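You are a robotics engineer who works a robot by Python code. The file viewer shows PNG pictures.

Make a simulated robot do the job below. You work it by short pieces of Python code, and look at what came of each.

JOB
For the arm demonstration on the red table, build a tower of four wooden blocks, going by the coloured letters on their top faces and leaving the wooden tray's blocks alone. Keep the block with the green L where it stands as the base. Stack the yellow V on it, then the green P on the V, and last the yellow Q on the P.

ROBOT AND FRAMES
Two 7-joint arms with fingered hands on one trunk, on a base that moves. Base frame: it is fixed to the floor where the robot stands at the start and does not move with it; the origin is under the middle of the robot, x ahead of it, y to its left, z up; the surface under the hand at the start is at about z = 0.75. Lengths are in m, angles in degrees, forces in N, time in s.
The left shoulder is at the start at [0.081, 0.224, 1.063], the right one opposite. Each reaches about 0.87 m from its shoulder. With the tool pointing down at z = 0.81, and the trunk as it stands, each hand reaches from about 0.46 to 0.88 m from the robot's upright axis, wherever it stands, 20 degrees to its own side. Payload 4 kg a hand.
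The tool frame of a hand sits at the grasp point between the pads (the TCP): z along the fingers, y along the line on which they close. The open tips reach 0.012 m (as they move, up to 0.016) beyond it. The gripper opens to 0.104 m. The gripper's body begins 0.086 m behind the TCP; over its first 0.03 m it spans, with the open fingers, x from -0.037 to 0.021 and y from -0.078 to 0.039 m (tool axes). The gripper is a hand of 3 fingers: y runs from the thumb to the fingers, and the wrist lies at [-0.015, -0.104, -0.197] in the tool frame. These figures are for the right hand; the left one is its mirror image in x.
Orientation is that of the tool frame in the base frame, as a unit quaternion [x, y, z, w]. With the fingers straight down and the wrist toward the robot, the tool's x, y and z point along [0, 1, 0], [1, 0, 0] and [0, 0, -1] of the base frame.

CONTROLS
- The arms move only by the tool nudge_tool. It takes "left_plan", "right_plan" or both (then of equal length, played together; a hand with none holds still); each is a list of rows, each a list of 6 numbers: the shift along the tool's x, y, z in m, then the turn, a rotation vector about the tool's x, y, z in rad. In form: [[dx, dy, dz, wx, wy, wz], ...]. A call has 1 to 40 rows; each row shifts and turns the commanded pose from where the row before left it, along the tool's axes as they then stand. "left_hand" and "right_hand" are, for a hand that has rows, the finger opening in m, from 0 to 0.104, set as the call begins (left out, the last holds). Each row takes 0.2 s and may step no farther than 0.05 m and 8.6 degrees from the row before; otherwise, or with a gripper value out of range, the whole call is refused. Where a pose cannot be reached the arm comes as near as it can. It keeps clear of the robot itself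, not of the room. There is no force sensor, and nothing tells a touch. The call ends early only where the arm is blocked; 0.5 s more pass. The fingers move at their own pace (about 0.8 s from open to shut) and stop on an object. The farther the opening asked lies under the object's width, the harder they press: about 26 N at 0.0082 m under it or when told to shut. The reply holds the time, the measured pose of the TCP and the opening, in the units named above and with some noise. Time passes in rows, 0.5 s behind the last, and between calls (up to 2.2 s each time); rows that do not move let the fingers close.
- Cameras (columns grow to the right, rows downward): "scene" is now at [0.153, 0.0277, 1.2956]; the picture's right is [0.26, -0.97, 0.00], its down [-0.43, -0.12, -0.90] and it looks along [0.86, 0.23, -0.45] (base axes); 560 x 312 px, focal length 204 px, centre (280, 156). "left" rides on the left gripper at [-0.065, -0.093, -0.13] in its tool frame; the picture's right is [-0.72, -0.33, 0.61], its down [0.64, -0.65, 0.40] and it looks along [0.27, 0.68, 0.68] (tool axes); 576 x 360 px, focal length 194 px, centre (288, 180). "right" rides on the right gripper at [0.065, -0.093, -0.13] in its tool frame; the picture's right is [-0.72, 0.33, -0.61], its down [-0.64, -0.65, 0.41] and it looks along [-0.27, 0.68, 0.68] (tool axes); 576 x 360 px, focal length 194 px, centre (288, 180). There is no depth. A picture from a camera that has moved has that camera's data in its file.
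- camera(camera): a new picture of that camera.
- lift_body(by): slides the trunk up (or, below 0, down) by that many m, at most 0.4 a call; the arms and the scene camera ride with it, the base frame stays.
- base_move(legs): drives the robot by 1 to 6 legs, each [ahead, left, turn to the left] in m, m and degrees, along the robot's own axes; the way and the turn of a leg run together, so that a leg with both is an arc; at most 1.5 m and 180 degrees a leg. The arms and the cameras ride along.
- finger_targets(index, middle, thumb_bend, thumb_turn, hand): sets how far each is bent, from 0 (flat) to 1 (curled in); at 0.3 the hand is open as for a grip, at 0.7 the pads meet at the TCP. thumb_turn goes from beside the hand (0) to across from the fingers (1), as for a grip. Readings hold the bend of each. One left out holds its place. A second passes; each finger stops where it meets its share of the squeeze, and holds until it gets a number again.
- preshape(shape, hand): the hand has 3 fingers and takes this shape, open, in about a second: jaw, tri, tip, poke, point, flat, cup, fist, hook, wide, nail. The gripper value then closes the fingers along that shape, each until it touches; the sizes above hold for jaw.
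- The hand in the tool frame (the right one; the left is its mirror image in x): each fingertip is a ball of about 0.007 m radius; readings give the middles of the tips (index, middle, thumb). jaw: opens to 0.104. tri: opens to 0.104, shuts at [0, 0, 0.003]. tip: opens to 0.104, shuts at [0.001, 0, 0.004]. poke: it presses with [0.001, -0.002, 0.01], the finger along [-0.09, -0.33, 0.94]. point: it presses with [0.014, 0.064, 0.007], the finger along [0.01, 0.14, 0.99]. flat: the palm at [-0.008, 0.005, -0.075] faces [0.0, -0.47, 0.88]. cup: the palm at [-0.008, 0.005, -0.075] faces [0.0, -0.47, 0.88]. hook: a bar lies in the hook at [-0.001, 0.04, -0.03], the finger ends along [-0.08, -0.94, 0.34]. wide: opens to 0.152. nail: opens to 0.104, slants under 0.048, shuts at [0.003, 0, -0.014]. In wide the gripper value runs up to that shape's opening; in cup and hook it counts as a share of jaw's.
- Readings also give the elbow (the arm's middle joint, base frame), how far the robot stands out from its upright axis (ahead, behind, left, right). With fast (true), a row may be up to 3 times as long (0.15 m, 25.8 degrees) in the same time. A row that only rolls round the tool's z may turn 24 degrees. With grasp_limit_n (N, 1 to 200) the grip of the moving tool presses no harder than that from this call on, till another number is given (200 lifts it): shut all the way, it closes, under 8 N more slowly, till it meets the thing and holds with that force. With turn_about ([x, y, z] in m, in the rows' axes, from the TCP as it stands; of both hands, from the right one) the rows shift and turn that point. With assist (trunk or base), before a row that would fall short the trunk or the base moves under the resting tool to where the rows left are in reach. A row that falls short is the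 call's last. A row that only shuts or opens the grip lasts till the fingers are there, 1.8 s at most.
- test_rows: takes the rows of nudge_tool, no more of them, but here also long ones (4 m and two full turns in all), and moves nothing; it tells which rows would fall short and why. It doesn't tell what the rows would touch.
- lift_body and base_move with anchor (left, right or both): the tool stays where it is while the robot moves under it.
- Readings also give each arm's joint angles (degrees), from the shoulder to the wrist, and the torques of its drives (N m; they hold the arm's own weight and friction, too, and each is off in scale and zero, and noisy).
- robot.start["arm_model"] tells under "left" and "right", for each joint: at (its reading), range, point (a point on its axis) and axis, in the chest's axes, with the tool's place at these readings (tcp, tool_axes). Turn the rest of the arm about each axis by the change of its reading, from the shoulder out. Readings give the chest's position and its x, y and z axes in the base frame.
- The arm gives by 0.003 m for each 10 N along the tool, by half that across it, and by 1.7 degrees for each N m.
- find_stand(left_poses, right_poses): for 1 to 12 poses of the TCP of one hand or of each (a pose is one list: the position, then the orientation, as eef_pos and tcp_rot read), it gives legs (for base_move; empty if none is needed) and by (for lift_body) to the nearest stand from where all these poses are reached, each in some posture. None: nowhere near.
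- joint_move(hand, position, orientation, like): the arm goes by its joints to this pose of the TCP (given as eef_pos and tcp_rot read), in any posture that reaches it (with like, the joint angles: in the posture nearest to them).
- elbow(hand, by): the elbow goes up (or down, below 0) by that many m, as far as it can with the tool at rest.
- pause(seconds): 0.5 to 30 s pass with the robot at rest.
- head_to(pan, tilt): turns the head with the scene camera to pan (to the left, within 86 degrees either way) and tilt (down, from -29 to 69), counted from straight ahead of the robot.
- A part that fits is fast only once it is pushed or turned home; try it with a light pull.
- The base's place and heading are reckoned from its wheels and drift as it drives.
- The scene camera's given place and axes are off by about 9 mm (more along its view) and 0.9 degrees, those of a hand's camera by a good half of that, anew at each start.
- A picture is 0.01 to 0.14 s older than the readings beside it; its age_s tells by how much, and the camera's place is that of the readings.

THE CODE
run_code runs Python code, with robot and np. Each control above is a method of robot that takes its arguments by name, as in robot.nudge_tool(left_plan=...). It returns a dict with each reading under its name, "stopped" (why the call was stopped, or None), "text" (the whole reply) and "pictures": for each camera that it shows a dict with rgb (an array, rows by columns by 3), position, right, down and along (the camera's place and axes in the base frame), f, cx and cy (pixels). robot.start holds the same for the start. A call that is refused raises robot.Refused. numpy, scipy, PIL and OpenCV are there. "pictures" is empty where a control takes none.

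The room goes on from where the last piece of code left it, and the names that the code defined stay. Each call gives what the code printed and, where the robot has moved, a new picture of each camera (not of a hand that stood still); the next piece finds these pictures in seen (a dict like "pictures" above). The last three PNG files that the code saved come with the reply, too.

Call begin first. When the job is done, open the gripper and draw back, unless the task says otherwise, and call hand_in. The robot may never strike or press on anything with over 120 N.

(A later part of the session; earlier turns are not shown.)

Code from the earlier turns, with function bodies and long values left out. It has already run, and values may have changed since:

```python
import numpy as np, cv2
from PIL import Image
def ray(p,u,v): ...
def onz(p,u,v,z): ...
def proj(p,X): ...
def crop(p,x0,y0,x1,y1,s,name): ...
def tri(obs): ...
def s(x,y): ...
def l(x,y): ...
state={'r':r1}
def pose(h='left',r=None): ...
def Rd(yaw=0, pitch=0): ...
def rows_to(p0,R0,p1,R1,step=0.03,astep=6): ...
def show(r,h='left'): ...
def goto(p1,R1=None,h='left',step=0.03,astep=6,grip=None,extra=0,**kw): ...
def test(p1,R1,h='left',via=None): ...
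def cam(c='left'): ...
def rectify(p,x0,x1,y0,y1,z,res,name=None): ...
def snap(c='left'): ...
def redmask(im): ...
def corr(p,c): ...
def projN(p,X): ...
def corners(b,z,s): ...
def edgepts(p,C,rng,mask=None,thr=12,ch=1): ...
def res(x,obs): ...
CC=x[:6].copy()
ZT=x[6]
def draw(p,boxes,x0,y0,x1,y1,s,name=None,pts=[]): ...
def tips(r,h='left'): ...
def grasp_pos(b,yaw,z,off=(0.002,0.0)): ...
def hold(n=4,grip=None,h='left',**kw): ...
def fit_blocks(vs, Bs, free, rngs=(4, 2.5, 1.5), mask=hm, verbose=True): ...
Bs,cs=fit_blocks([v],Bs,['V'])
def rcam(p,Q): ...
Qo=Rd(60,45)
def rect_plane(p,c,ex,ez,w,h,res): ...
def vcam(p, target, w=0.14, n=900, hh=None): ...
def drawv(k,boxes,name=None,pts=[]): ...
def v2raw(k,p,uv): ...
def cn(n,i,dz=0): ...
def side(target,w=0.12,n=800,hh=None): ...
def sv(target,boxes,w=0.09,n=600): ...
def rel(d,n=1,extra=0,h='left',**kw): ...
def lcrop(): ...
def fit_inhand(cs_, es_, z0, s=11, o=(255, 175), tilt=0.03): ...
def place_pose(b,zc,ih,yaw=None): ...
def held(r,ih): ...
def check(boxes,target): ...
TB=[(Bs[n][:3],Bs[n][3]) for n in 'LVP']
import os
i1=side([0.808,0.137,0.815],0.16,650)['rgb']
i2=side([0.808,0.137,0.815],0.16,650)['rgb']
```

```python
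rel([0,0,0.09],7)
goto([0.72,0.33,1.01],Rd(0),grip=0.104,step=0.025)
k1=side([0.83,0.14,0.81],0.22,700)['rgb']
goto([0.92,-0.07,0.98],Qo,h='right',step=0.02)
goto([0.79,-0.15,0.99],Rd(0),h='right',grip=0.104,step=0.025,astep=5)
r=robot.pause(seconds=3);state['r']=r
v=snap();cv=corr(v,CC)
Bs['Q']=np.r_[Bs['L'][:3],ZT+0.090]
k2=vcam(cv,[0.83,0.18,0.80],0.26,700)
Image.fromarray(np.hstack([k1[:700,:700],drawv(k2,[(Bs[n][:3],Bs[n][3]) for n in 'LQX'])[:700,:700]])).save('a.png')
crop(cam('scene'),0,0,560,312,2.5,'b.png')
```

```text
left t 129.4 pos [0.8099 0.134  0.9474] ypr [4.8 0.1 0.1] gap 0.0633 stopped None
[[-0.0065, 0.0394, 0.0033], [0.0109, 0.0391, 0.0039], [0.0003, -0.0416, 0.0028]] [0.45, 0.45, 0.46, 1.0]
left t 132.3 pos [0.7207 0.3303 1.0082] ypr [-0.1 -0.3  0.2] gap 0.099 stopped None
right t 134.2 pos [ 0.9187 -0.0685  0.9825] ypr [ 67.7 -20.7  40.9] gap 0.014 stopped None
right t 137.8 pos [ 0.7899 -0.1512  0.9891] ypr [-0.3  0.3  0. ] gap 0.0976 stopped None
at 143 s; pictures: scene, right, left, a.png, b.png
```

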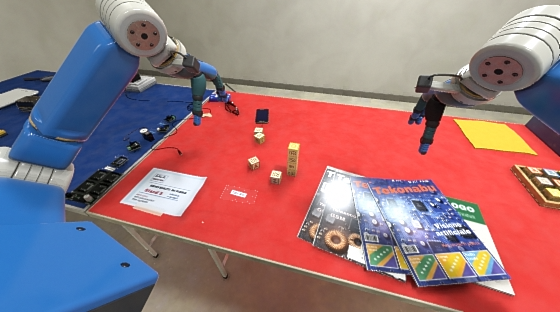

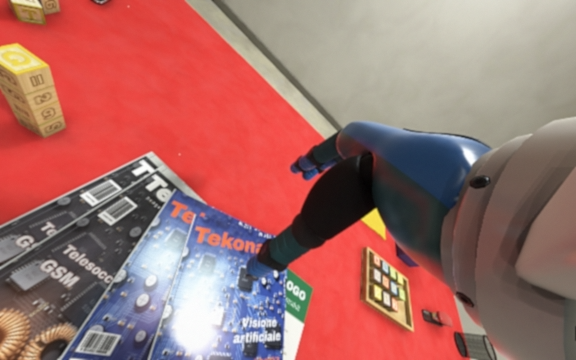

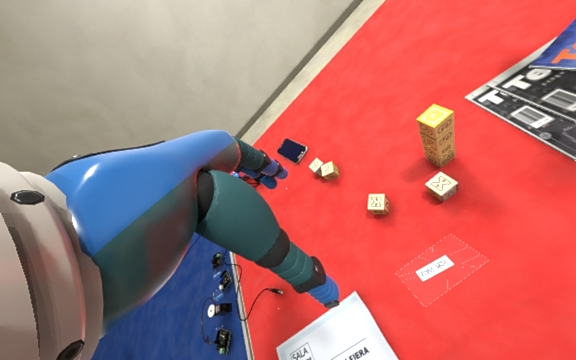

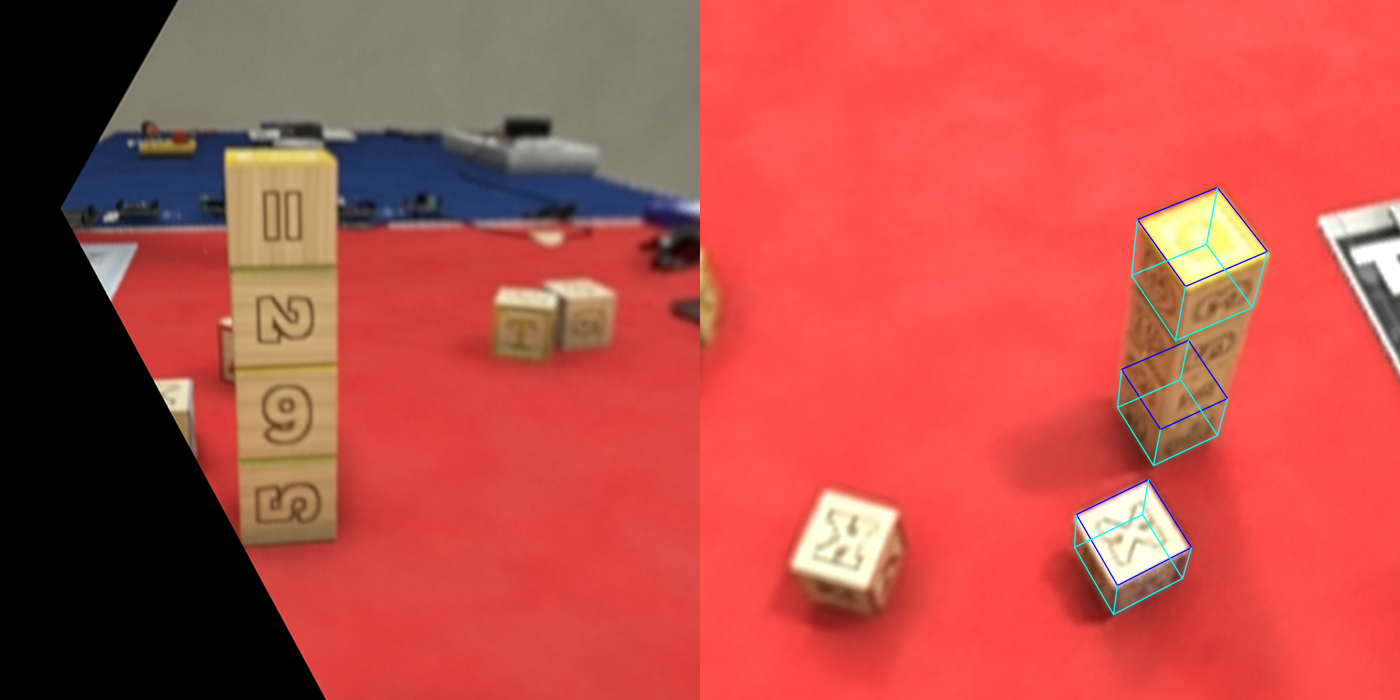

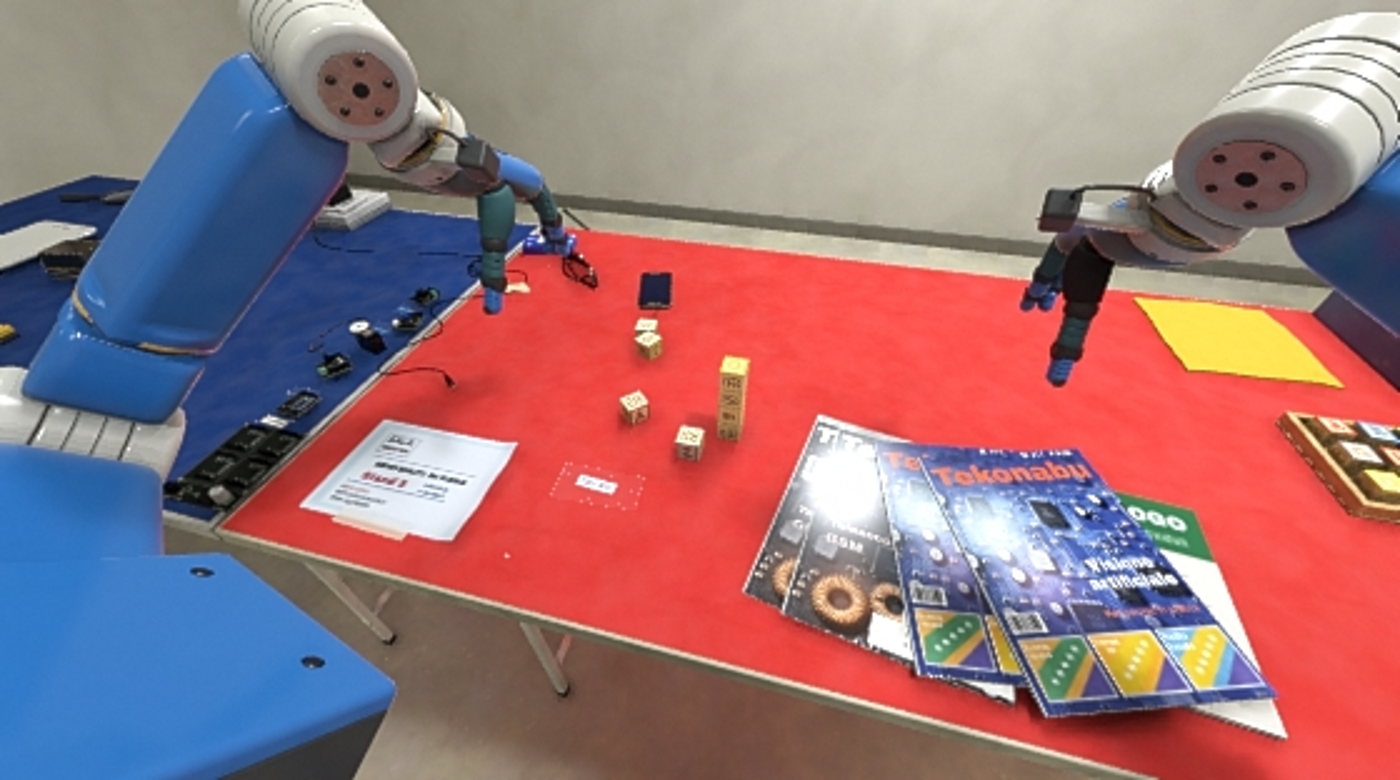

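Request:
hand_in()

```text
Handed in.
```

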